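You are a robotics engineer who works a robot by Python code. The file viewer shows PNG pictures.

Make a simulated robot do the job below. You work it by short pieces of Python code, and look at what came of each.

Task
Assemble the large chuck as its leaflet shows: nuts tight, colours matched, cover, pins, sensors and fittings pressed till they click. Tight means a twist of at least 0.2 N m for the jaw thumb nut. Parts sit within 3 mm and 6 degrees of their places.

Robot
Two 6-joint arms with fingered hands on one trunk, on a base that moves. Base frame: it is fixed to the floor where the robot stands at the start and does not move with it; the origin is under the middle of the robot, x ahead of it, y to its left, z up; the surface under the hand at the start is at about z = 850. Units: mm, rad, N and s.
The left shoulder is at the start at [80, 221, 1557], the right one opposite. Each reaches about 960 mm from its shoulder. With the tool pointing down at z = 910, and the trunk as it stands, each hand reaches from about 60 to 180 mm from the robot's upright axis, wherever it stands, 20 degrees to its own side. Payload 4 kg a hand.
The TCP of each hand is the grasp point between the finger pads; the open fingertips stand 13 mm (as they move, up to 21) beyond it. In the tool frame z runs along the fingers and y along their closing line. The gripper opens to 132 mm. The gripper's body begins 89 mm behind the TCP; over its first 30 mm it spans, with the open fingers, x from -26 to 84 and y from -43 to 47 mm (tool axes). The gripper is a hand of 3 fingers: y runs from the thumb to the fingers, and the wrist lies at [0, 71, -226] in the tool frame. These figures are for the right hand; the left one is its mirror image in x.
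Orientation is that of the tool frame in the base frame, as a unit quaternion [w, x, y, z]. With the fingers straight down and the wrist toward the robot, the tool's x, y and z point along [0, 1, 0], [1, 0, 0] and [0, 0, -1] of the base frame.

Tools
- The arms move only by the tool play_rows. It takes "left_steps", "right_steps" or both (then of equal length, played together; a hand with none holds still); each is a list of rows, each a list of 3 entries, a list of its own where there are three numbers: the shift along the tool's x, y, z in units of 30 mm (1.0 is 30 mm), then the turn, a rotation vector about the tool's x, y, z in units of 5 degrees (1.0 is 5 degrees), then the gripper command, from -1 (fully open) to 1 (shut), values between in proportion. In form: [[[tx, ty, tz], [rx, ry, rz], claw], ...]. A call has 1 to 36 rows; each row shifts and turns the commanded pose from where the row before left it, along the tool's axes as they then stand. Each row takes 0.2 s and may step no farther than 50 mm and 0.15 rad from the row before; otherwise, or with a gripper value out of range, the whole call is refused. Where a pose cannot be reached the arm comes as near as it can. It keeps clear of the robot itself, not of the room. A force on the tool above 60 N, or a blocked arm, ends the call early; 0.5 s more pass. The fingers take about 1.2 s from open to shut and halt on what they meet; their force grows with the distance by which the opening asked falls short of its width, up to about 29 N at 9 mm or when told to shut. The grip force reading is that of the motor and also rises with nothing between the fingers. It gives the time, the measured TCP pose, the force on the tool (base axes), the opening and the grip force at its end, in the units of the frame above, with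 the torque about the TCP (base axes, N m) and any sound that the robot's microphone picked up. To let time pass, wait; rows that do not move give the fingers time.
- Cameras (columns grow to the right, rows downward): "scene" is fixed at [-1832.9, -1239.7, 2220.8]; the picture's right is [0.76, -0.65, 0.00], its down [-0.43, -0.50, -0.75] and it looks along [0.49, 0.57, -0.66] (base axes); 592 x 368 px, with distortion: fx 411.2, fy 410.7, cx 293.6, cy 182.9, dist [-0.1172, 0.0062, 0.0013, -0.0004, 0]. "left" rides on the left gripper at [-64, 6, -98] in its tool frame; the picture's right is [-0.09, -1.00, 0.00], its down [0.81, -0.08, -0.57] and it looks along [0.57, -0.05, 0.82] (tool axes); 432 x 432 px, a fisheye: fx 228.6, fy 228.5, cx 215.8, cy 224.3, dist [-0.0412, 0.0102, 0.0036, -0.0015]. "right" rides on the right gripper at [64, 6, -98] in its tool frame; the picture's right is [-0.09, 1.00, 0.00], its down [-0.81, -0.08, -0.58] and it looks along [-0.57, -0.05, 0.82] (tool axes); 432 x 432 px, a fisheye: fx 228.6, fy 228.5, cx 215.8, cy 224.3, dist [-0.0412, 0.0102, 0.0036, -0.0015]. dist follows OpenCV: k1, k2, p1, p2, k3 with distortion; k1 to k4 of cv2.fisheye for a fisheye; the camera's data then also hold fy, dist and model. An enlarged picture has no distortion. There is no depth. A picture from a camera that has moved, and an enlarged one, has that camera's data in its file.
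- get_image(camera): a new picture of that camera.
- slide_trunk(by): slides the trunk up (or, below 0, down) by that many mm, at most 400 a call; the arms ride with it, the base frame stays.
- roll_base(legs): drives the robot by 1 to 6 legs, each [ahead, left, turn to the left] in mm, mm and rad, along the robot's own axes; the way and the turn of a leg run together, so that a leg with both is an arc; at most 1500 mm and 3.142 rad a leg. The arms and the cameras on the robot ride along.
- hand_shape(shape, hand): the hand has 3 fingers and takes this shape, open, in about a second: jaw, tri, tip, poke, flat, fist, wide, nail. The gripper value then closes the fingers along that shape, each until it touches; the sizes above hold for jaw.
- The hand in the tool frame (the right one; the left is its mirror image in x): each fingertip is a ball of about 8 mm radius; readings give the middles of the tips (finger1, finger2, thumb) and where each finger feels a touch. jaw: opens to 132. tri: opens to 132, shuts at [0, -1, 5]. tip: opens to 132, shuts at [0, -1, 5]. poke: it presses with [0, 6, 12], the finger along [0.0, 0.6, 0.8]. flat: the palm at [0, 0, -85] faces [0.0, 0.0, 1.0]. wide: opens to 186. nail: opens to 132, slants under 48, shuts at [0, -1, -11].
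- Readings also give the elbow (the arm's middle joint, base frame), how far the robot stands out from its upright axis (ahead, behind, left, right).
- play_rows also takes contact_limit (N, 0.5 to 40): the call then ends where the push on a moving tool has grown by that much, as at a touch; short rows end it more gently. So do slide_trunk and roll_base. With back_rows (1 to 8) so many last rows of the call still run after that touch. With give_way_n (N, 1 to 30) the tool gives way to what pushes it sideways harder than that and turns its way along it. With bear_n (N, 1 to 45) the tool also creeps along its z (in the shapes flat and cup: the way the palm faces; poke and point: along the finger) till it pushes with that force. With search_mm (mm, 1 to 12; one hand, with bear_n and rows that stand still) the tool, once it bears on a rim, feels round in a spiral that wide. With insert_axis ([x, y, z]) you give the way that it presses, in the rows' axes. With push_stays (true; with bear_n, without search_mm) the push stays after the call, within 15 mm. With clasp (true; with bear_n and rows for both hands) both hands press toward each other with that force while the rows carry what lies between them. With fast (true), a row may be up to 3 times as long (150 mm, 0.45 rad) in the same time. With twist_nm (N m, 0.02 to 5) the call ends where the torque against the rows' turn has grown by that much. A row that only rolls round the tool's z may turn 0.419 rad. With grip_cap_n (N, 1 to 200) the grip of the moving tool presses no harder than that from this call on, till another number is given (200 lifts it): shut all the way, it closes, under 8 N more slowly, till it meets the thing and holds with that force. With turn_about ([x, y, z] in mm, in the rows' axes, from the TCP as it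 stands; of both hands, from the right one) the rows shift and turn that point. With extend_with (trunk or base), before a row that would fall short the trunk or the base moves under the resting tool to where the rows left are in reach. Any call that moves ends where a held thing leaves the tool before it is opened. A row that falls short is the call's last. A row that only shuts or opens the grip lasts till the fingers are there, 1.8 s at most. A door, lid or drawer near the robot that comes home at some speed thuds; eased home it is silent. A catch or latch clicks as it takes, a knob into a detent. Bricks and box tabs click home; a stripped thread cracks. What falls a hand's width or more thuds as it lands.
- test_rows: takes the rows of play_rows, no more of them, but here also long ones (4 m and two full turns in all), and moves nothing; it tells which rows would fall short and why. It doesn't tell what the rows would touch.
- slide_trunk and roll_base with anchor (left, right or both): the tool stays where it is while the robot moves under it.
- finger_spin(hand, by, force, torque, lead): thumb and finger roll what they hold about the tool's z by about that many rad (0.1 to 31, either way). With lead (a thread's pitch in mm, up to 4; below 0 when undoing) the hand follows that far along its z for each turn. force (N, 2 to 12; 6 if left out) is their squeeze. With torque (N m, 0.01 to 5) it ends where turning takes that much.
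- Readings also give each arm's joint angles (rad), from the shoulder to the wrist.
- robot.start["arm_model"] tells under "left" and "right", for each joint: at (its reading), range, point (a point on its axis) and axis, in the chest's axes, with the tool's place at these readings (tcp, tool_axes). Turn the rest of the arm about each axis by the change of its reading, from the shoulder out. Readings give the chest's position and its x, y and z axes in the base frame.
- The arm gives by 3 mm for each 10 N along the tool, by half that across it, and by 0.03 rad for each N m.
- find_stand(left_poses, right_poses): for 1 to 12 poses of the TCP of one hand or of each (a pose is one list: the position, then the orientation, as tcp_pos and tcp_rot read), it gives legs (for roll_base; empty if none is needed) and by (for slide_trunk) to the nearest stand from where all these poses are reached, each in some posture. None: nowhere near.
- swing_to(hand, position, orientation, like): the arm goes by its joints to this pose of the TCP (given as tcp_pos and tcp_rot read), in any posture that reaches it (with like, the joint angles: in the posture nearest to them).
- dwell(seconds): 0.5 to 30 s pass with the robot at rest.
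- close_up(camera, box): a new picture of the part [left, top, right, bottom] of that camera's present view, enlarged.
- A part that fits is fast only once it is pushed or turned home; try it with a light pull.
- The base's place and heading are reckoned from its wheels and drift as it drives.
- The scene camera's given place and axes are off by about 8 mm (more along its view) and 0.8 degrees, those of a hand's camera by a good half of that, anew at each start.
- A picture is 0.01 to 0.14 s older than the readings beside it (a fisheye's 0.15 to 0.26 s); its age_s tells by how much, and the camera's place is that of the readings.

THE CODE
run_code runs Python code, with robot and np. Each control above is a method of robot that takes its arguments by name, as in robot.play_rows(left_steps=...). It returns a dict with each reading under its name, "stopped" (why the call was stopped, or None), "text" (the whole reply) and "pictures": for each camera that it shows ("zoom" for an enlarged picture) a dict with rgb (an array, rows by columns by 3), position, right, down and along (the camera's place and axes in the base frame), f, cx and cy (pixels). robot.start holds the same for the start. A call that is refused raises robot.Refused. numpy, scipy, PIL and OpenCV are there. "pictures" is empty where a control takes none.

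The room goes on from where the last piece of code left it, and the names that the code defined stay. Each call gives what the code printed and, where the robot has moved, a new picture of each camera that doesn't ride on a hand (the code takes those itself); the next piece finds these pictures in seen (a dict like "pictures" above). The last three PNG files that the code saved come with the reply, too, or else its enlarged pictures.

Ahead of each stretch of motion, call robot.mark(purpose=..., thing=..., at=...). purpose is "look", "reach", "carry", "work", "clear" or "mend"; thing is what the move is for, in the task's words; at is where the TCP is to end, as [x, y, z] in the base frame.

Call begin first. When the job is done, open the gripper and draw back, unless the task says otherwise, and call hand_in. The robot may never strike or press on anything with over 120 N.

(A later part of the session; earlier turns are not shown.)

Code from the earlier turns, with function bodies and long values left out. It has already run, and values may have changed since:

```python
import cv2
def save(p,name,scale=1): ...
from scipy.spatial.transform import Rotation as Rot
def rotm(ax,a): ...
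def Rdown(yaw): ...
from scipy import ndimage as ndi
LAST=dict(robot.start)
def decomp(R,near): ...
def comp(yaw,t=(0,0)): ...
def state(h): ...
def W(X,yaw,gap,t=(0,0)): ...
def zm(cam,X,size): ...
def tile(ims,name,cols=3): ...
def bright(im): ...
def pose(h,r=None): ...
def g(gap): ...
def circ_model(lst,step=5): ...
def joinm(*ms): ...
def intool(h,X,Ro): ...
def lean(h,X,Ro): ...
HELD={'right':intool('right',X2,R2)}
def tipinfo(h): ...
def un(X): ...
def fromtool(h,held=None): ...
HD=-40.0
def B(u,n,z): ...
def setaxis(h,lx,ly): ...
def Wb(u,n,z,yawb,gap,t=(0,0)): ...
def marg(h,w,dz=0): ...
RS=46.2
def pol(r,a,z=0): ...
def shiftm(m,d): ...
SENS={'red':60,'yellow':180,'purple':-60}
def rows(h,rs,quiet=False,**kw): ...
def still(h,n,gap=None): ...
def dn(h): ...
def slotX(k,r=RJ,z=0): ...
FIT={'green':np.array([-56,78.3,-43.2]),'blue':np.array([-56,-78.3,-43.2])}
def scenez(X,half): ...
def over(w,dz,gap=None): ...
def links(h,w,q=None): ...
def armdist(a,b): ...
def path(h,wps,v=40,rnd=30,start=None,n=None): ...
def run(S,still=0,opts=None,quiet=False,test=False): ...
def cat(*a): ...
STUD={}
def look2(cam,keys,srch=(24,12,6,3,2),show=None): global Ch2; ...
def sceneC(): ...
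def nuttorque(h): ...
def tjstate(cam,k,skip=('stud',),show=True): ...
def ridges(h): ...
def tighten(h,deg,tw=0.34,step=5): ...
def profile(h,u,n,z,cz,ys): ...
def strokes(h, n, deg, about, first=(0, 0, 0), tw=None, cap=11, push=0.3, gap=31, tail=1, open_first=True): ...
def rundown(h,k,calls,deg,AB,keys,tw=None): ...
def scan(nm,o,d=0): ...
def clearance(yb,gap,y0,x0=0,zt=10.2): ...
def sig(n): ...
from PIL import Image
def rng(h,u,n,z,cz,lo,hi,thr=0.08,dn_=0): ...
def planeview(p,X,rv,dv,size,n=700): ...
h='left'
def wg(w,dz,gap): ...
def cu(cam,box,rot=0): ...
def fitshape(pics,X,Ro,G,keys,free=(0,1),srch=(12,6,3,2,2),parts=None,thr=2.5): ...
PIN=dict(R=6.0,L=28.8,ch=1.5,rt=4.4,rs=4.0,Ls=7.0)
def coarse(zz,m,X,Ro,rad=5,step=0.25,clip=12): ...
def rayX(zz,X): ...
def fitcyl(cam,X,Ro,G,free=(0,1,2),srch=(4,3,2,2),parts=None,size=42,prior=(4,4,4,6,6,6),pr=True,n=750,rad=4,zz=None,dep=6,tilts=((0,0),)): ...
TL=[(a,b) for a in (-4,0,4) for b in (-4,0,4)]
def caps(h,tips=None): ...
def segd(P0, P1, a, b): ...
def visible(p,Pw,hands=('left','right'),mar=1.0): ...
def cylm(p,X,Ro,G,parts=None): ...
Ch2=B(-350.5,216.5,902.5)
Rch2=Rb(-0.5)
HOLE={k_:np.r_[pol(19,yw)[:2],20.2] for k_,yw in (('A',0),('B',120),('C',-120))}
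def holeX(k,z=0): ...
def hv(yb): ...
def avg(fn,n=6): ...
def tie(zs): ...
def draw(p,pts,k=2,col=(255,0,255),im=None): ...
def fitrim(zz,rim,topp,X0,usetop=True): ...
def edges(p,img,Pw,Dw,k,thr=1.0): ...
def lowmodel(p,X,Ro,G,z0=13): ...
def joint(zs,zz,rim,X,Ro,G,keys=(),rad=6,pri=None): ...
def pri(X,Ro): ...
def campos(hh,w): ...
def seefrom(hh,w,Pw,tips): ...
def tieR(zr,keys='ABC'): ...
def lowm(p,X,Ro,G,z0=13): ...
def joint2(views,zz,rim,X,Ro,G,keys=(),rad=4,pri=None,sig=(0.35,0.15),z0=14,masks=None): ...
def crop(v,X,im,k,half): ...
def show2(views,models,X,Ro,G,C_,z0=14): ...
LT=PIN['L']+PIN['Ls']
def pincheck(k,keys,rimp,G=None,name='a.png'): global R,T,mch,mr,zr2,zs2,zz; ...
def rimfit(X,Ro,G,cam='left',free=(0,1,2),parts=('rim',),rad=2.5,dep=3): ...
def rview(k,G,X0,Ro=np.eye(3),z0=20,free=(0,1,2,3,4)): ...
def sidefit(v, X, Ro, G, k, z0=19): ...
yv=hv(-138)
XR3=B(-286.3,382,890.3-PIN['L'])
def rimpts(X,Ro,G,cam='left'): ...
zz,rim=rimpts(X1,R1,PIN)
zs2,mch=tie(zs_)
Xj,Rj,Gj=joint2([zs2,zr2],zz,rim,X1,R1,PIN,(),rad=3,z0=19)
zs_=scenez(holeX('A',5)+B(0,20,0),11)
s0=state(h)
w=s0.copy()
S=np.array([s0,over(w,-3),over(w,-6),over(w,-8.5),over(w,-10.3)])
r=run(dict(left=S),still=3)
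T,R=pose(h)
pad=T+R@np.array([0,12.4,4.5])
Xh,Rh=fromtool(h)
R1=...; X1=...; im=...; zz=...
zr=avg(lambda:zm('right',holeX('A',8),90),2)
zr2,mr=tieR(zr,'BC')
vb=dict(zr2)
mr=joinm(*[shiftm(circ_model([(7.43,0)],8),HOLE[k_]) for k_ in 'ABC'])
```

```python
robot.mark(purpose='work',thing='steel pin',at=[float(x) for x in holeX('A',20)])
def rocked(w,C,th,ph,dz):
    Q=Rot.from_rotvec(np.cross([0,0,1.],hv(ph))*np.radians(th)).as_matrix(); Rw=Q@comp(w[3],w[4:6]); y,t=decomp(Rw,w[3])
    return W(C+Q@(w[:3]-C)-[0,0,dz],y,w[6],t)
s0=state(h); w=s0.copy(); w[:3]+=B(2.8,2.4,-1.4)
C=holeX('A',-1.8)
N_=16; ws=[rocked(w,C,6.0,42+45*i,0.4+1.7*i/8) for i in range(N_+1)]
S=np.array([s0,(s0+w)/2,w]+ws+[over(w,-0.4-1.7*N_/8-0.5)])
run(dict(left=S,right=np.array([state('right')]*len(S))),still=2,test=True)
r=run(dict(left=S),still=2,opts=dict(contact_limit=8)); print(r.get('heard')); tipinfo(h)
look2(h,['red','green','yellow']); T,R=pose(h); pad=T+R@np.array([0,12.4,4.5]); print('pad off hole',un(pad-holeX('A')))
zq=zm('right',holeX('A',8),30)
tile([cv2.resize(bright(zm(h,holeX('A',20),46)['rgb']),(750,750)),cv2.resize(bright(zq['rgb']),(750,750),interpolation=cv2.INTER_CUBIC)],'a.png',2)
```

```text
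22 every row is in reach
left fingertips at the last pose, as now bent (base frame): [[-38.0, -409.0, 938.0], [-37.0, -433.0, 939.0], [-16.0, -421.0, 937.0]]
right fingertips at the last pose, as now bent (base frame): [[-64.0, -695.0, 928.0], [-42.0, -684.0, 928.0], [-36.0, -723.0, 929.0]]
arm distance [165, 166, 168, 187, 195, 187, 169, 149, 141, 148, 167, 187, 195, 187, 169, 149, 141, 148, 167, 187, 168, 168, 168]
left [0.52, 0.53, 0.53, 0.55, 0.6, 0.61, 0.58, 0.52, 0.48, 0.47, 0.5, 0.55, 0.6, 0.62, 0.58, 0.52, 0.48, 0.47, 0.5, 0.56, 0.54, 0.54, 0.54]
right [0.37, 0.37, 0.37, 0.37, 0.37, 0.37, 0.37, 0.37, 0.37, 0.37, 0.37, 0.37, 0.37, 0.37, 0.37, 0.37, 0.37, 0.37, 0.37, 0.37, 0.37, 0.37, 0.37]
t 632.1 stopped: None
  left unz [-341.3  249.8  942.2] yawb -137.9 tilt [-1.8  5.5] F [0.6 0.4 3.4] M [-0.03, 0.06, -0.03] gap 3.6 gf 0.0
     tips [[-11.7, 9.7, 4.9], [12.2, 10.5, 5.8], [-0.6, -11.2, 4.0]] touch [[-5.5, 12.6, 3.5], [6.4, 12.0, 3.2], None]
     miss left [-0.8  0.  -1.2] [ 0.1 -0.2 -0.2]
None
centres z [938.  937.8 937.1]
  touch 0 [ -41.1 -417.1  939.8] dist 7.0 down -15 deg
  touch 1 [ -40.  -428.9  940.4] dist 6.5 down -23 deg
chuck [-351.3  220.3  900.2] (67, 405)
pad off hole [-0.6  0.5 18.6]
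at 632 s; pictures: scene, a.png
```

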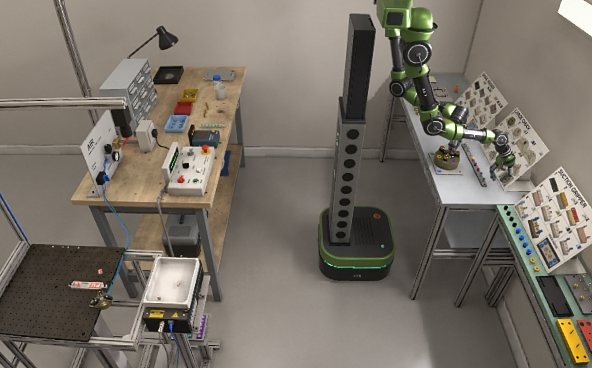

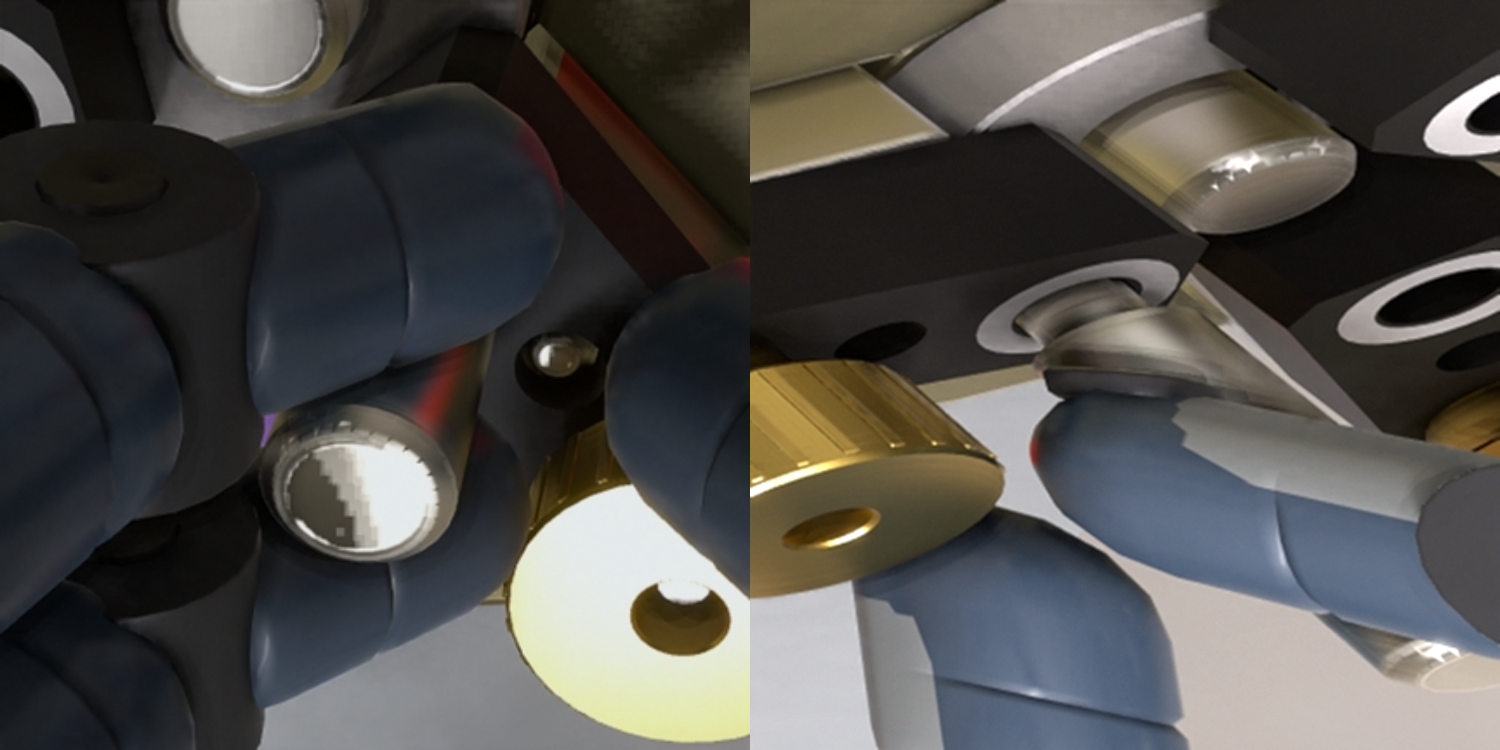

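```python
s0=state(h); C=holeX('A',18)
def yawed(w,C,dy,dz,gap):
    Q=rotm([0,0,1],np.radians(dy)); y,t=decomp(Q@comp(w[3],w[4:6]),w[3]+dy); return W(C+Q@(w[:3]-C)+[0,0,dz],y,gap,t)
S=np.array([s0]+[yawed(s0,C,dy,dz,gp) for dy,dz,gp in ((7,-0.2,4),(14,-0.4,8),(21,-0.8,13),(21,-1.2,19),(21,-1.6,25),(21,-1.9,31),(21,-2,36),(21,-2,41))])
run(dict(left=S,right=np.array([state('right')]*len(S))),still=2,test=True)
r=run(dict(left=S),still=3); print(r.get('heard')); tipinfo(h)
look2(h,['yellow','green'])
zq=zm('right',holeX('A',8),100)
tile([cv2.resize(bright(zm(h,holeX('A',20),70)['rgb']),(750,750)),cv2.resize(bright(zq['rgb']),(750,750),interpolation=cv2.INTER_CUBIC)],'a.png',2)
```

```text
10 every row is in reach
left fingertips at the last pose, as now bent (base frame): [[-42.0, -409.0, 936.0], [-33.0, -431.0, 936.0], [-18.0, -412.0, 935.0]]
right fingertips at the last pose, as now bent (base frame): [[-64.0, -695.0, 928.0], [-42.0, -684.0, 928.0], [-36.0, -723.0, 929.0]]
arm distance [167, 164, 160, 158, 158, 158, 158, 158, 158, 158, 158]
left [0.55, 0.48, 0.41, 0.35, 0.35, 0.35, 0.35, 0.35, 0.35, 0.35, 0.35]
right [0.37, 0.37, 0.37, 0.37, 0.37, 0.37, 0.37, 0.37, 0.37, 0.37, 0.37]
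t 635.2 stopped: None
  left unz [-337.1  245.9  938.9] yawb -117.1 tilt [-3.6  4.7] F [-0.  -0.5 -0.2] M [0.01, 0.01, -0.01] gap 40.5 gf 0.0
     miss left [ 1.1 -0.4 -1.3] [-0.2  0.   0.2]
None
centres z [936.3 937.4 931.8]
chuck [-351.1  220.4  901.2] (49, 180)
at 635 s; pictures: scene, a.png
```

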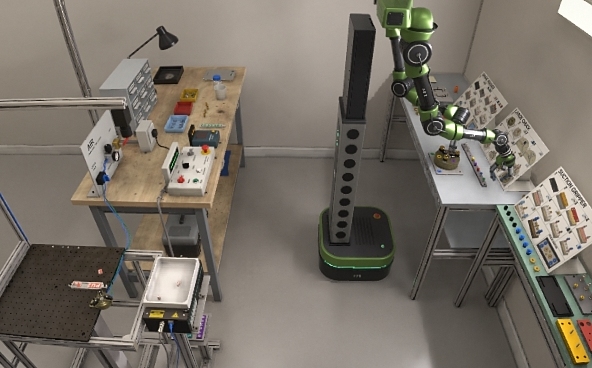

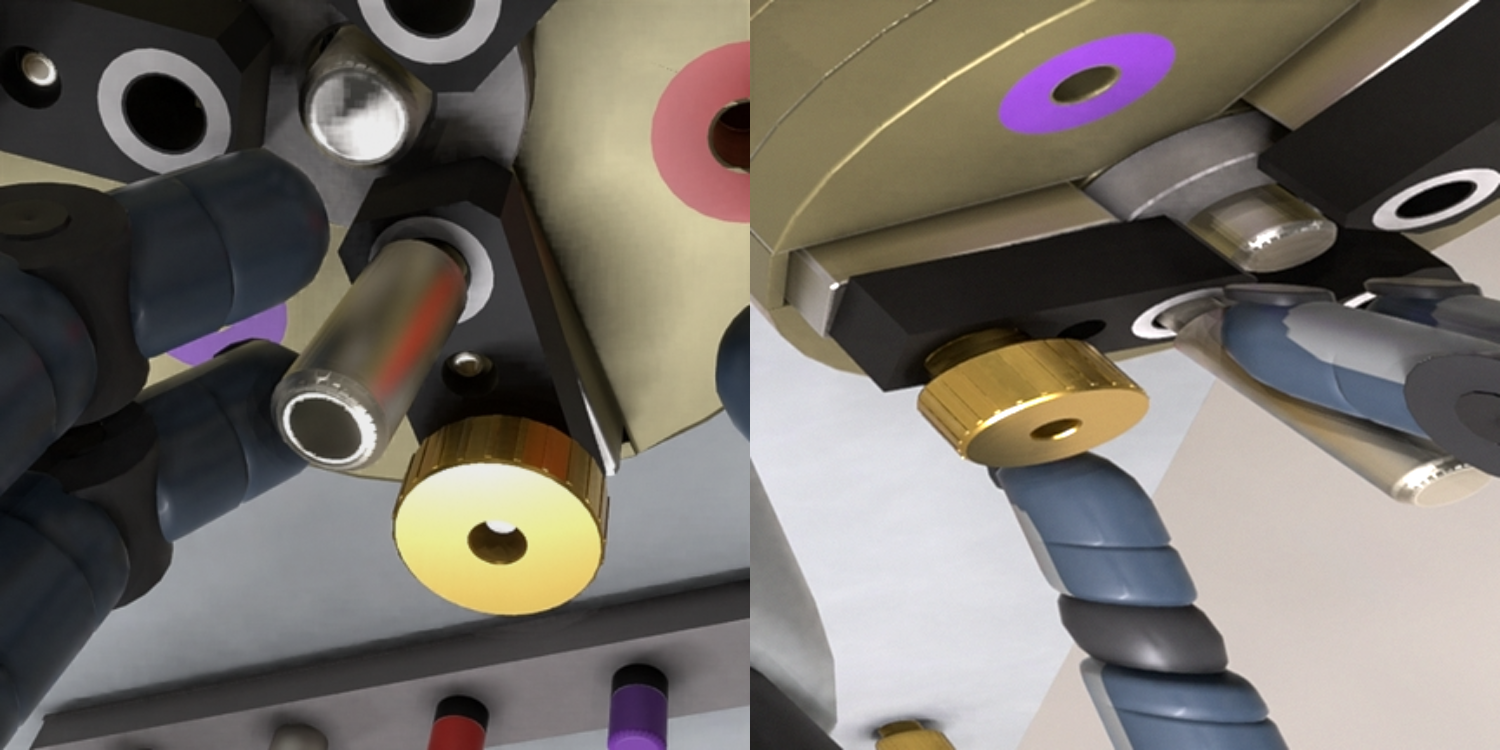

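```python
look2(h,['yellow','green','red']); T,R=pose(h)
Ro0=Rot.from_rotvec(np.cross([0,0,1.],hv(-120))*np.radians(11)).as_matrix(); X0=holeX('A',-2)+Ro0[:,2]*(LT-2)
X1,R1,im,zz=fitcyl(h,X0,Ro0,PIN,free=range(5),rad=3,dep=3,tilts=[(a,b) for a in (-4,0,4) for b in (-4,0,4)],parts=('rim','side','bot'),size=50)
lean(h,X1,R1); print('top off hole',un(X1-holeX('A')),'tip',un(X1-R1[:,2]*LT-holeX('A')),'hole axis in tool',intool(h,holeX('A',17),np.eye(3))[0],LAST[h+'_fingertips'])
C,imA=tjstate('left','A')
tile([im,cv2.resize(imA,(750,750))],'a.png',2)
```

```text
chuck [-351.2  220.3  900.9] (64, 405)
cyl [-353.1  237.   952.4] tilt [-5.4 -4.5] (92, 123)
in tool [-0.38, 19.6, -11.63] axis lean deg (x,y) [-0.1 12.5]
top off hole [-3.9 -3.  31.3] tip [-0.5 -0.1 -4.5] hole axis in tool [ 0.2 13.4  2.1] [[-12.3, 28.6, 5.2], [12.1, 28.8, 4.7], [0.1, -30.2, 4.2]]
ring of A in slot frame [-30.7  -0.7   0. ] (2, 60) angle about stud 1.4
at 635 s; pictures: a.png
```

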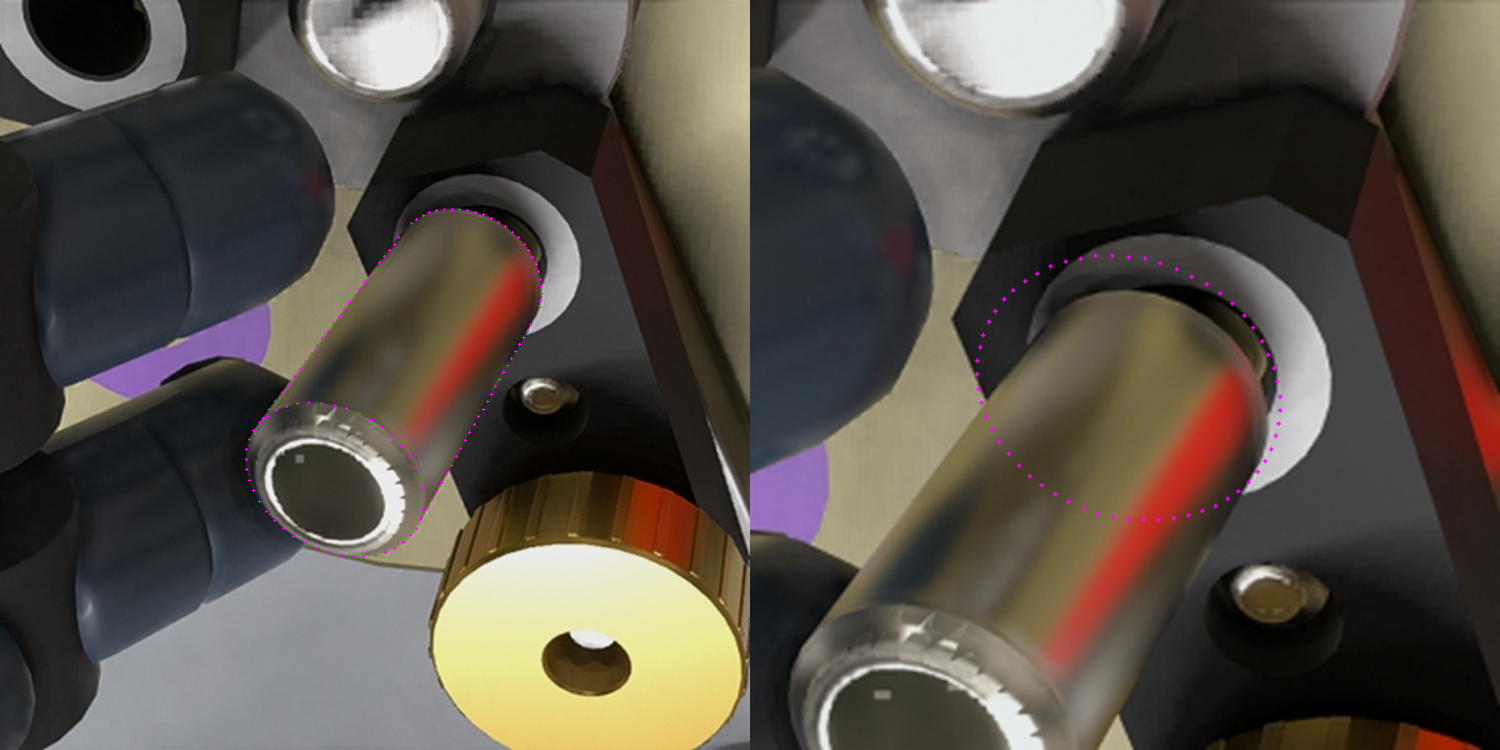

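```python
s0=state(h); yv=hv(-117); gp=23.6
NAIL=np.array([0,-(gp/2+8.9)-1.5,14.3])
def nailw(w,X,gp=None):
    gp=w[6] if gp is None else gp; Rw=comp(w[3],w[4:6]); o=w.copy(); o[:3]=X-Rw@np.array([0,-(gp/2+8.9)-1.5,14.3]); o[6]=gp; return o
w1=over(s0,0,32); w2=over(s0,0,gp)
wp=nailw(w2,holeX('A',31.5+4))
a1=w2.copy(); a1[:3]+=yv*5+[0,0,6]; a2=w2.copy(); a2[:3]+=yv*12; a2[2]=wp[2]-5; a3=over(wp,1.5); a3[:3]-=yv*8
S=cat(np.array([s0,w1,w2,w2]),path(h,[a1,a2,a3,wp],start=w2,v=14,rnd=8))
run(dict(left=S,right=np.array([state('right')]*len(S))),still=2,test=True)
r=run(dict(left=S),still=2); print(r.get('heard')); tipinfo(h)
look2(h,['yellow','green','red']); T,R=pose(h)
X1,R1,im,zz=fitcyl(h,holeX('A',31.5),np.eye(3),PIN,free=range(5),rad=3,dep=1.5,tilts=[(a,b) for a in (-4,0,4) for b in (-4,0,4)],parts=('rim','side','bot'),size=50)
lean(h,X1,R1); print('top off hole',un(X1-holeX('A')),'tip',un(X1-R1[:,2]*LT-holeX('A')),LAST[h+'_fingertips'])
zq=zm('right',holeX('A',28),60)
tile([im,cv2.resize(bright(zq['rgb']),(750,750),interpolation=cv2.INTER_CUBIC)],'a.png',2); save(scenez(holeX('A',25),9),'b.png',2)
```

```text
10 every row is in reach
left fingertips at the last pose, as now bent (base frame): [[-91.0, -430.0, 972.0], [-82.0, -452.0, 972.0], [-32.0, -418.0, 967.0]]
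right fingertips at the last pose, as now bent (base frame): [[-64.0, -695.0, 928.0], [-42.0, -684.0, 928.0], [-36.0, -723.0, 929.0]]
arm distance [159, 159, 159, 159, 155, 152, 147, 137, 131, 131, 131]
left [0.36, 0.36, 0.36, 0.36, 0.34, 0.3, 0.27, 0.24, 0.24, 0.24, 0.24]
right [0.37, 0.37, 0.37, 0.37, 0.37, 0.37, 0.37, 0.37, 0.37, 0.37, 0.37]
t 638.4 stopped: None
  left unz [-368.9  229.7  973.6] yawb -117.1 tilt [-3.7  4.7] F [ 0.1 -0.3 -0.1] M [-0.01, -0.03, 0.0] gap 23.4 gf 0.0
     miss left [-1.5 -0.5  0.6] [-0.  -0.1  0. ]
None
centres z [969.9 971.4 967.6]
chuck [-351.7  219.3  902.3] (68, 405)
cyl [-351.2  237.   954.8] tilt [-2.1 -2.5] (92, 106)
in tool [-2.04, -20.87, 16.82] axis lean deg (x,y) [0.3 8.7]
top off hole [-1.5 -1.9 32.2] tip [-0.2 -0.4 -3.8] [[-11.8, 19.7, 5.4], [12.2, 19.4, 4.6], [-0.2, -20.8, 4.0]]
at 638 s; pictures: scene, a.png, b.png
```

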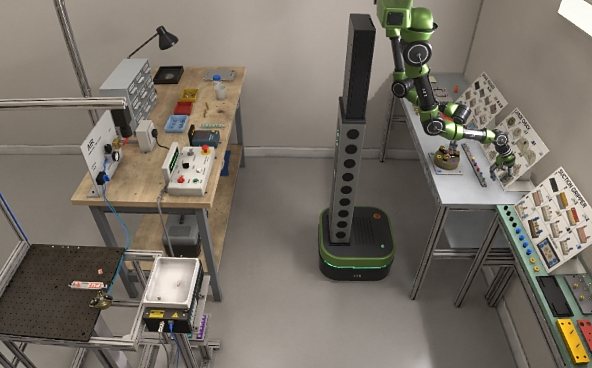

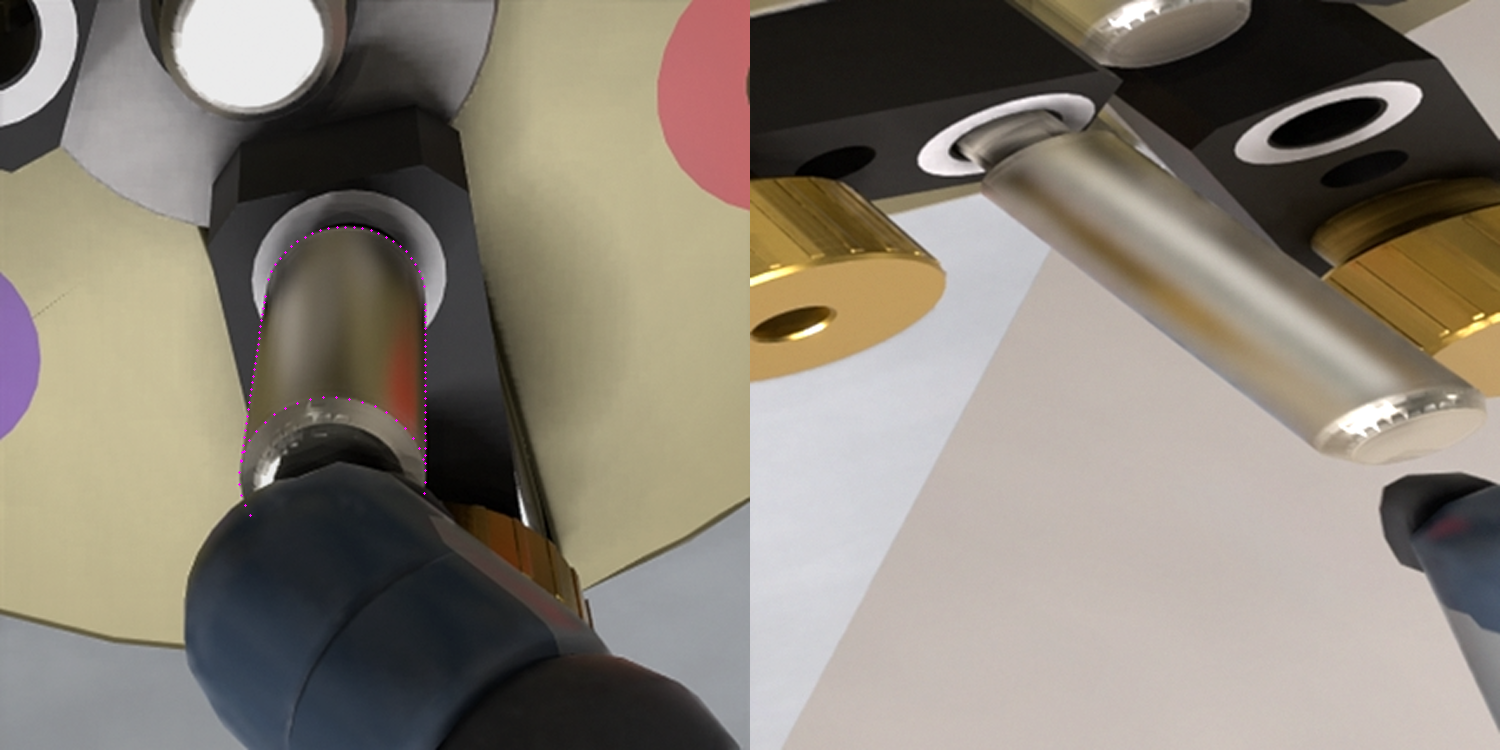

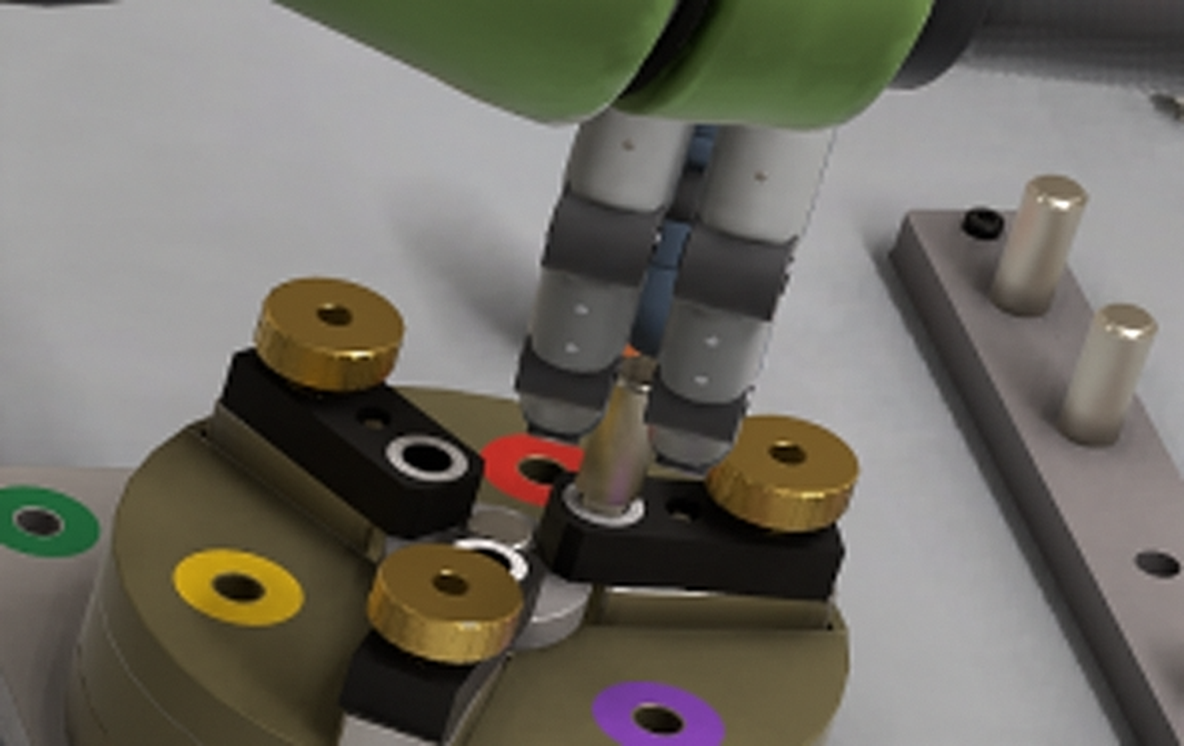

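```python
s0=state(h); T,R=pose(h)
w=s0.copy(); w[:3]+=R@np.array([-2.0,0.6,0]); w[2]=s0[2]-0.8
ws=[w]
for i in range(9):
    w=over(w,-1.6); 
    if 1<=i<=5: w[:3]-=yv*0.55
    ws.append(w)
r=run(dict(left=np.array([s0]+ws)),still=2,opts=dict(contact_limit=16)); print(r.get('heard'),'down %.1f'%(s0[2]-state(h)[2])); tipinfo(h); print(LAST[h+'_fingertips'])
zq=zm('right',holeX('A',12)+hv(0)*10,110)
tile([cv2.resize(bright(zm(h,holeX('A',15),50)['rgb']),(750,750)),cv2.resize(bright(zq['rgb']),(750,750),interpolation=cv2.INTER_CUBIC)],'a.png',2); save(scenez(holeX('A',15),9),'b.png',2)
```

```text
t 641.5 stopped: stopped in row 12 (left hand): the force on the tool changed by as much as was asked; the commanded pose now lies on the row's line, as far along as the tool got
  > heard: snap
  left unz [-367.4  231.2  968.1] yawb -116.8 tilt [-3.4  3.8] F [ 0.5 -1.6 14.9] M [0.08, -0.1, 0.05] gap 20.6 gf 0.1
     tips [[-11.8, 19.7, 5.4], [12.2, 19.4, 4.6], [0.0, -21.2, 5.3]] touch [None, None, [-3.3, -24.5, 16.2]]
     miss left [-1.3  2.4  9.7] [ 0.3  0.3 -0.9]
snap down 5.5
centres z [964.1 965.6 961.1]
  touch 2 [ -38.9 -418.4  949.8] dist 11.9 down 71 deg
[[-11.8, 19.7, 5.4], [12.2, 19.4, 4.6], [0.0, -21.2, 5.3]]
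at 642 s; pictures: scene, a.png, b.png
```

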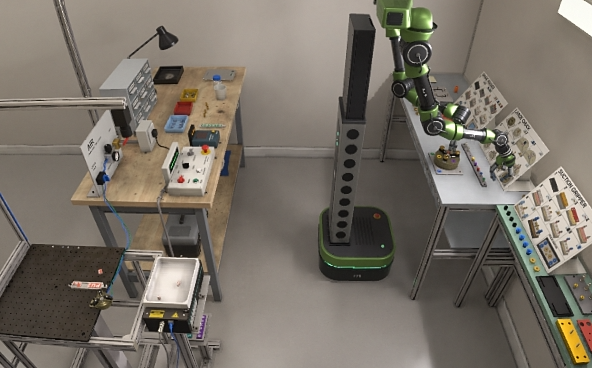

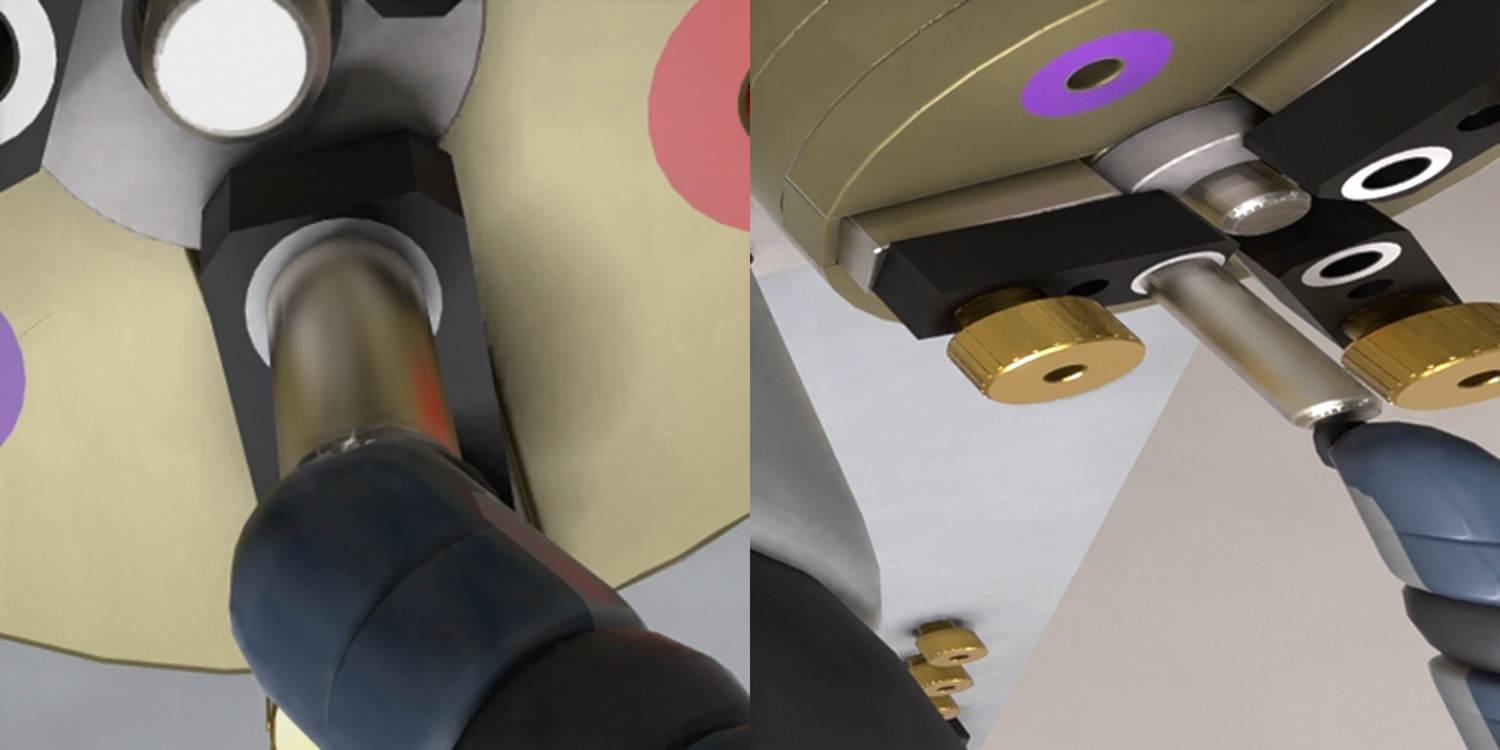

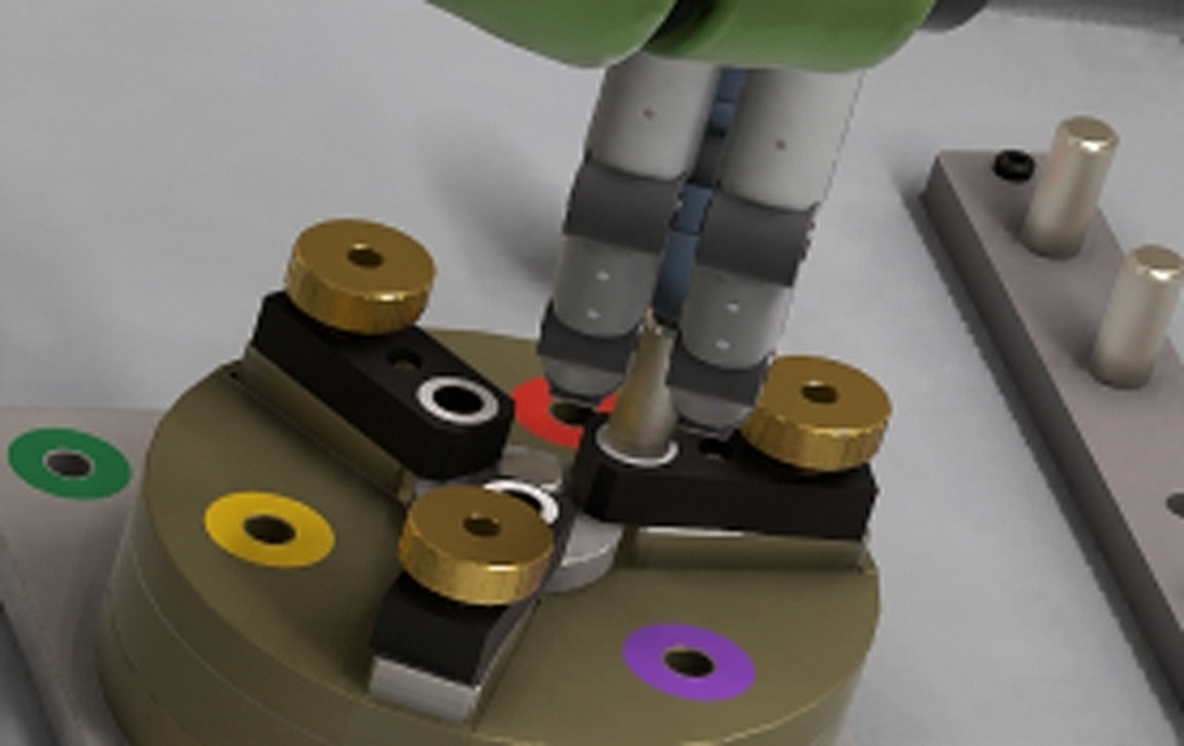

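```python
DONE=['A']
def obst(done):
    cyl=[(np.r_[STUD[k_][:2]],13.2,33.8,'nut'+k_) for k_ in 'ABC']+[(HOLE[k_][:2],6.0,49.0,'pin'+k_) for k_ in done if k_ in HOLE]+[(np.zeros(2),68.3,0,'body'),(np.zeros(2),7,14.5,'rod')]
    cyl+=[(pol(RS,SENS[k_])[:2],6.7,20,k_) for k_ in done if k_ in SENS]+[(FIT[k_][:2],7,-21,k_) for k_ in done if k_ in FIT]
    return cyl
def handpts(hh,tips):
    P=[];Rr=[]
    for a,b,rr in caps(hh,tips):
        for s in np.linspace(0,1,10): P.append(a+s*(b-a)); Rr.append(rr)
    for t,sg in zip(tips,(1,1,-1)):
        for dx in (-4.5,0,4.5):
            for dy,dz in ((-1.5,9),(2.5,9),(5,6.5)): P.append(np.array(t,float)+[dx,sg*dy,dz+(0.8 if sg<0 else 0)]); Rr.append(1.5)
    return np.array(P),np.array(Rr)
def clear(hh,w,tips,done):
    P,Rr=handpts(hh,tips); Pc=(w[:3]+P@comp(w[3],w[4:6]).T-Ch2)@Rch2; best=(99,None)
    for c,rr,H_,nm in obst(done):
        d=np.linalg.norm(Pc[:,:2]-c,axis=1)-rr; dz=Pc[:,2]-H_; dd=np.where(dz>0,np.hypot(np.maximum(d,0),dz),np.where(d>0,d,np.maximum(d,dz)))-Rr
        if dd.min()<best[0]: best=(round(float(dd.min()),1),nm)
    for k_,yw in (('A',0),('B',120),('C',-120)):
        e=pol(1,yw)[:2]; f_=np.array([-e[1],e[0]]); q=np.stack([np.abs(Pc[:,:2]@e-36.5)-25.5,np.abs(Pc[:,:2]@f_)-11,Pc[:,2]-20.2],1); dd=np.linalg.norm(np.maximum(q,0),axis=1)+np.minimum(q.max(1),0)-Rr
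        if dd.min()<best[0]: best=(round(float(dd.min()),1),'jaw'+k_)
    return best
def pinchw(Xtop,yb,xo,gap,dep=5.5,roll_=3.5,yo=0.5):
    Rw=Rdown(yb+HD)@rotm([1,0,0],np.radians(-roll_)); y,t=decomp(Rw,yb+HD); return W(Xtop-[0,0,dep]-Rw@np.array([xo,yo,4.3]),y,gap,t)
def tipsP(xo,a,free=None): return [[-12,a if xo<0 or free is None else free,4.6],[12,a if xo>0 or free is None else free,4.6],[0,-a,3.5]]
for k_,done in (('B',['A']),('C',['A','B']),('C',['A']),('B',['A','C'])):
    print(k_,done)
    for yb in range(-205,-99,10):
        w_=pinchw(holeX(k_,28.8),yb,-6,0)
        print('  ',yb,clear('left',w_,tipsP(-6,11,2),done),clear('left',w_,tipsP(-6,15),done),'marg',marg('left',w_)[0],'arms',round(armdist(links('left',w_),links('right',state('right')))))
```

```text
B ['A']
   -205 (0.2, 'nutB') (-1.5, 'pinA') marg 0.18 arms 207
   -195 (-0.1, 'pinA') (-3.4, 'pinA') marg 0.4 arms 204
   -185 (-0.5, 'pinA') (-3.5, 'pinA') marg 0.61 arms 197
   -175 (0.5, 'pinA') (-1.8, 'pinA') marg 0.8 arms 187
   -165 (2.6, 'pinA') (1.2, 'pinA') marg 0.72 arms 178
   -155 (5.2, 'pinA') (4.7, 'pinA') marg 0.62 arms 169
   -145 (7.3, 'pinA') (8.0, 'pinA') marg 0.53 arms 161
   -135 (4.6, 'pinA') (10.8, 'pinA') marg 0.43 arms 155
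   -125 (2.6, 'pinA') (11.4, 'pinA') marg 0.33 arms 150
   -115 (1.3, 'pinA') (7.3, 'pinA') marg 0.24 arms 146
   -105 (0.8, 'pinA') (3.4, 'pinA') marg 0.16 arms 144
C ['A', 'B']
   -205 (-1.1, 'nutC') (-0.3, 'nutC') marg 0.25 arms 176
   -195 (-1.1, 'nutC') (-0.3, 'nutC') marg 0.47 arms 171
   -185 (-0.8, 'nutC') (-0.3, 'nutC') marg 0.67 arms 164
   -175 (-0.0, 'nutC') (-0.3, 'nutC') marg 0.8 arms 154
   -165 (2.9, 'nutC') (-0.3, 'nutC') marg 0.7 arms 145
   -155 (3.8, 'pinA') (-0.3, 'nutC') marg 0.61 arms 136
   -145 (1.7, 'pinA') (-0.9, 'pinA') marg 0.51 arms 128
   -135 (0.8, 'pinA') (-2.4, 'pinA') marg 0.41 arms 122
   -125 (0.6, 'pinA') (-2.3, 'pinA') marg 0.32 arms 117
   -115 (1.8, 'pinA') (-0.4, 'pinA') marg 0.23 arms 113
   -105 (1.2, 'nutC') (-0.0, 'nutC') marg 0.15 arms 111
C ['A']
   -205 (-1.1, 'nutC') (-0.3, 'nutC') marg 0.25 arms 176
   -195 (-1.1, 'nutC') (-0.3, 'nutC') marg 0.47 arms 171
   -185 (-0.8, 'nutC') (-0.3, 'nutC') marg 0.67 arms 164
   -175 (-0.0, 'nutC') (-0.3, 'nutC') marg 0.8 arms 154
   -165 (2.9, 'nutC') (-0.3, 'nutC') marg 0.7 arms 145
   -155 (3.8, 'pinA') (-0.3, 'nutC') marg 0.61 arms 136
   -145 (1.7, 'pinA') (-0.9, 'pinA') marg 0.51 arms 128
   -135 (0.8, 'pinA') (-2.4, 'pinA') marg 0.41 arms 122
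   -125 (0.6, 'pinA') (-2.3, 'pinA') marg 0.32 arms 117
   -115 (1.8, 'pinA') (-0.4, 'pinA') marg 0.23 arms 113
   -105 (1.2, 'nutC') (-0.0, 'nutC') marg 0.15 arms 111
B ['A', 'C']
   -205 (0.2, 'nutB') (-1.5, 'pinA') marg 0.18 arms 207
   -195 (-0.1, 'pinA') (-3.4, 'pinA') marg 0.4 arms 204
   -185 (-0.5, 'pinA') (-3.5, 'pinA') marg 0.61 arms 197
   -175 (0.5, 'pinA') (-1.8, 'pinA') marg 0.8 arms 187
   -165 (0.6, 'pinC') (1.2, 'pinA') marg 0.72 arms 178
   -155 (-0.3, 'pinC') (-0.9, 'pinC') marg 0.62 arms 169
   -145 (-0.5, 'pinC') (-3.7, 'pinC') marg 0.53 arms 161
   -135 (0.3, 'pinC') (-6.5, 'pinC') marg 0.43 arms 155
   -125 (2.0, 'pinC') (-6.9, 'pinC') marg 0.33 arms 150
   -115 (1.3, 'pinA') (-4.6, 'pinC') marg 0.24 arms 146
   -105 (0.8, 'pinA') (-1.1, 'pinC') marg 0.16 arms 144
at 642 s; pictures: none, as the robot has not moved
```

```python
XP2=B(-241.3,381.5,890.5)
robot.mark(purpose='reach',thing='steel pin',at=[float(x) for x in XP2])
s0=state(h); wg_=pinchw(XP2,-150,-6,20,dep=5.0); wh=over(wg_,10)
S=cat(np.array([s0,over(s0,5),over(s0,10)]),path(h,[Wb(-310,300,975,-135,20,wg_[4:6]),over(wg_,45),wh],start=over(s0,10),v=34))
run(dict(left=S,right=np.array([state('right')]*len(S))),still=3,test=True)
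r=run(dict(left=S),still=3); print(r.get('heard'))
Xp,_,im,zz=fitcyl(h,XP2,np.eye(3),PIN,rad=5); print('in tool',intool(h,Xp,np.eye(3))[0])
zq=zm('right',holeX('A',12)+hv(0)*10,110)
tile([im,cv2.resize(bright(zq['rgb']),(750,750),interpolation=cv2.INTER_CUBIC)],'a.png',2)
```

```text
13 every row is in reach
left fingertips at the last pose, as now bent (base frame): [[121.0, -419.0, 893.0], [117.0, -443.0, 893.0], [160.0, -438.0, 890.0]]
right fingertips at the last pose, as now bent (base frame): [[-64.0, -695.0, 928.0], [-42.0, -684.0, 928.0], [-36.0, -723.0, 929.0]]
arm distance [128, 129, 130, 141, 162, 185, 207, 230, 253, 267, 269, 269, 269, 269]
left [0.25, 0.24, 0.22, 0.28, 0.38, 0.48, 0.6, 0.72, 0.84, 0.96, 0.89, 0.89, 0.89, 0.89]
right [0.37, 0.37, 0.37, 0.37, 0.37, 0.37, 0.37, 0.37, 0.37, 0.37, 0.37, 0.37, 0.37, 0.37]
t 644.3 stopped: None
  left unz [-244.2  383.8  896.6] yawb -150.3 tilt [0.5 3.5] F [-0.2  0.2 -0.4] M [0.02, -0.02, 0.0] gap 19.5 gf 0.0
     miss left [ 1.9 -1.4 -3.2] [-0.3 -0.1  0. ]
None
cyl [-241.9  382.8  888.4] tilt [0. 0.] (53, 123)
in tool [-2.5 -0.7  8.1]
at 644 s; pictures: scene, a.png
```

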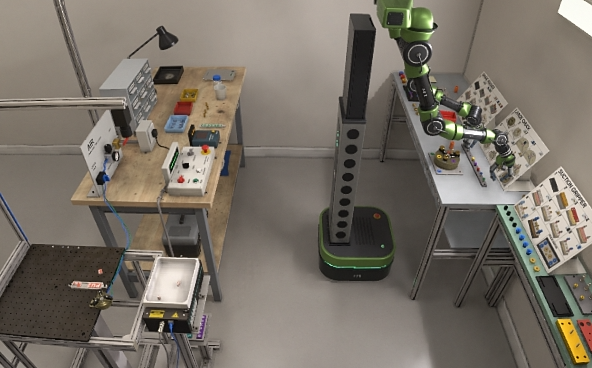

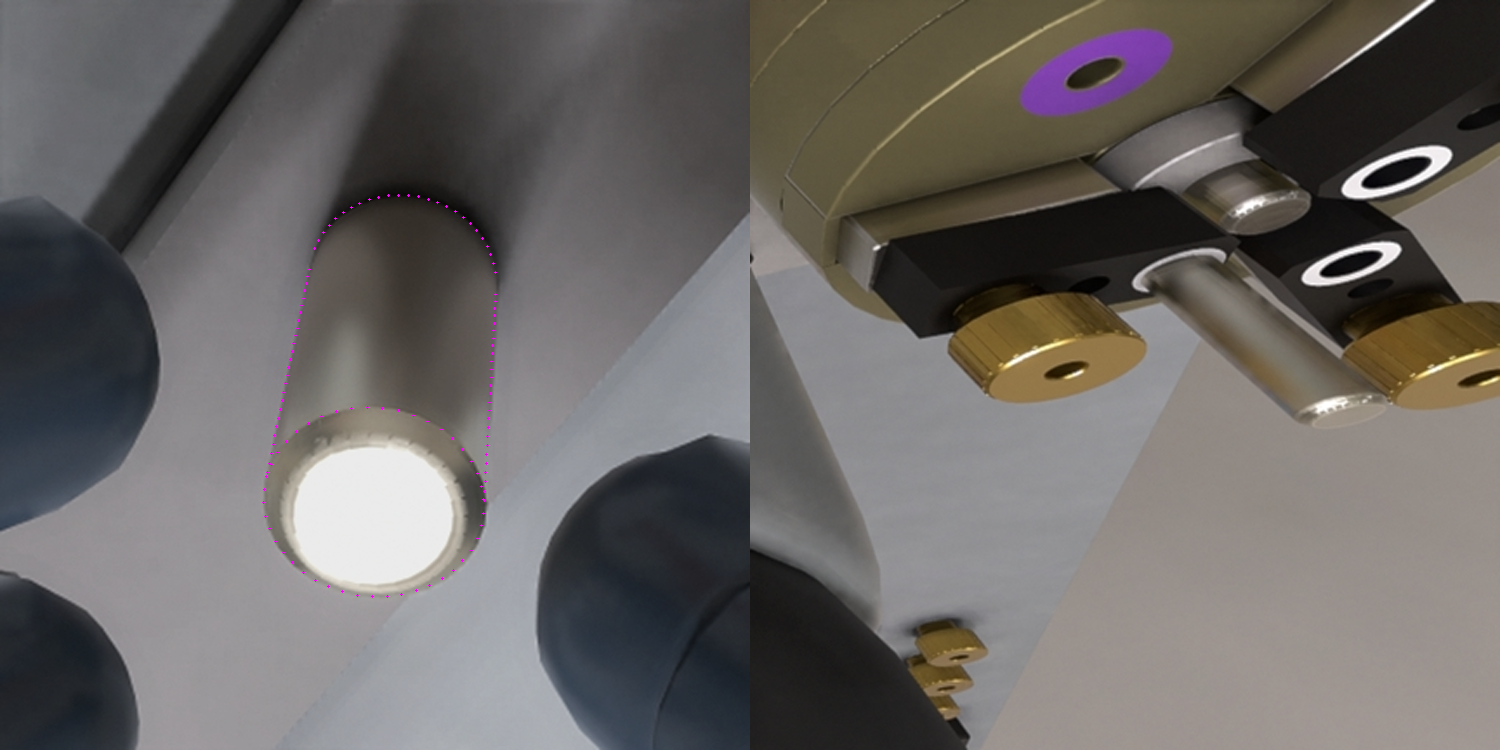

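```python
Xp,_,im,zz=fitcyl(h,Xp+[0,0,1],np.eye(3),PIN,rad=1.5,dep=3); print('in tool',intool(h,Xp,np.eye(3))[0])
w=pinchw(Xp,-150,-6.3,15,dep=5.2,yo=0.2)
r=run(dict(left=path(h,[over(w,4,17),w],v=8)),still=2)
Xp,_,im,zz=fitcyl(h,Xp,np.eye(3),PIN,rad=3,dep=4.5); print('top in tool',intool(h,Xp,np.eye(3))[0],'pads',intool(h,Xp-[0,0,5.2],np.eye(3))[0],LAST[h+'_fingertips'])
Image.fromarray(im).save('a.png')
```

```text
cyl [-241.2  382.5  889.9] tilt [0. 0.] (76, 123)
in tool [-3.3 -0.8  6.6]
t 645.7 stopped: None
  left unz [-246.4  386.9  889.9] yawb -149.8 tilt [0.6 3.6] F [ 0.1 -0.  -0.1] M [-0.01, -0.03, 0.01] gap 14.9 gf 0.1
     miss left [0.  0.8 0.9] [ 0.2 -0.1  0.1]
cyl [-241.2  383.7  889. ] tilt [0. 0.] (53, 123)
top in tool [-6.1  0.1  0.9] pads [-6.1 -0.2  6.1] [[-11.8, 16.0, 4.7], [12.5, 15.6, 4.6], [0.0, -16.0, 3.4]]
at 646 s; pictures: scene, a.png
```

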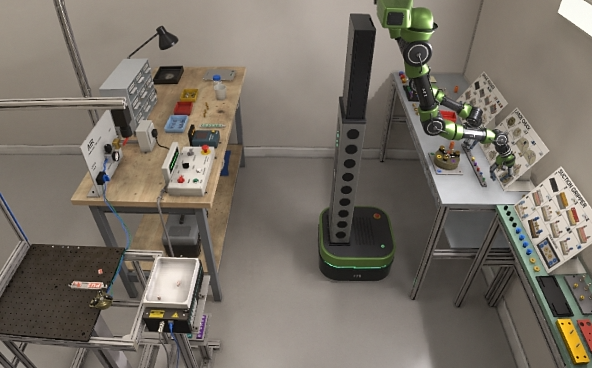

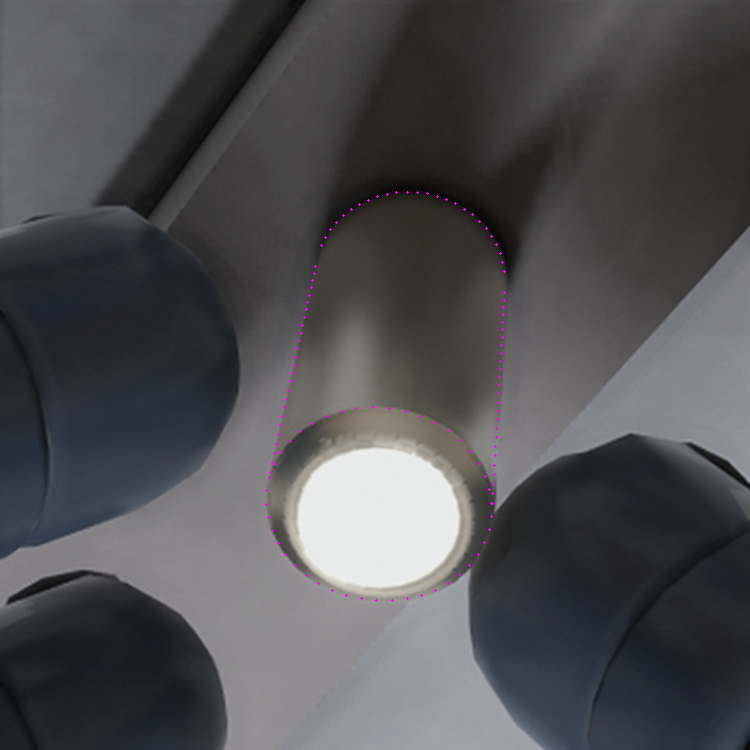

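```python
v=np.array(dn(h))/30
r=rows(h,[[(v*2.0).tolist(),[0,0,0],g(15)]]+still(h,1,15)+still(h,3,0),grip_cap_n=10); tipinfo(h)
Xh,Rh,im,zz=fitcyl(h,Xp,np.eye(3),PIN,free=range(5),rad=2.5,dep=3,tilts=TL); HELD[h]=lean(h,Xh,Rh)
Image.fromarray(im).save('a.png')
```

```text
t 647.5 stopped: None
  left unz [-246.8  388.1  885.5] yawb -149.7 tilt [0.5 3.6] F [0.  0.1 0.1] M [0.04, -0.03, 0.0] gap 3.4 gf 10.0
     tips [[-12.2, 11.6, 5.6], [12.4, 3.0, 2.1], [0.6, -9.5, 1.8]] touch [[-8.7, 7.2, 5.3], None, [-4.1, -5.2, 4.2]]
centres z [880.6 883.6 883.1]
  touch 0 [ 132.7 -428.7  880.7] dist 5.6 down -0 deg
  touch 2 [ 144.2 -435.4  881. ] dist 6.8 down 18 deg
cyl [-240.4  381.7  889.8] tilt [ 0.3 -4. ] (83, 101)
in tool [-8.77, 2.62, -4.14] axis lean deg (x,y) [-2.2  6.9]
at 648 s; pictures: scene, a.png
```

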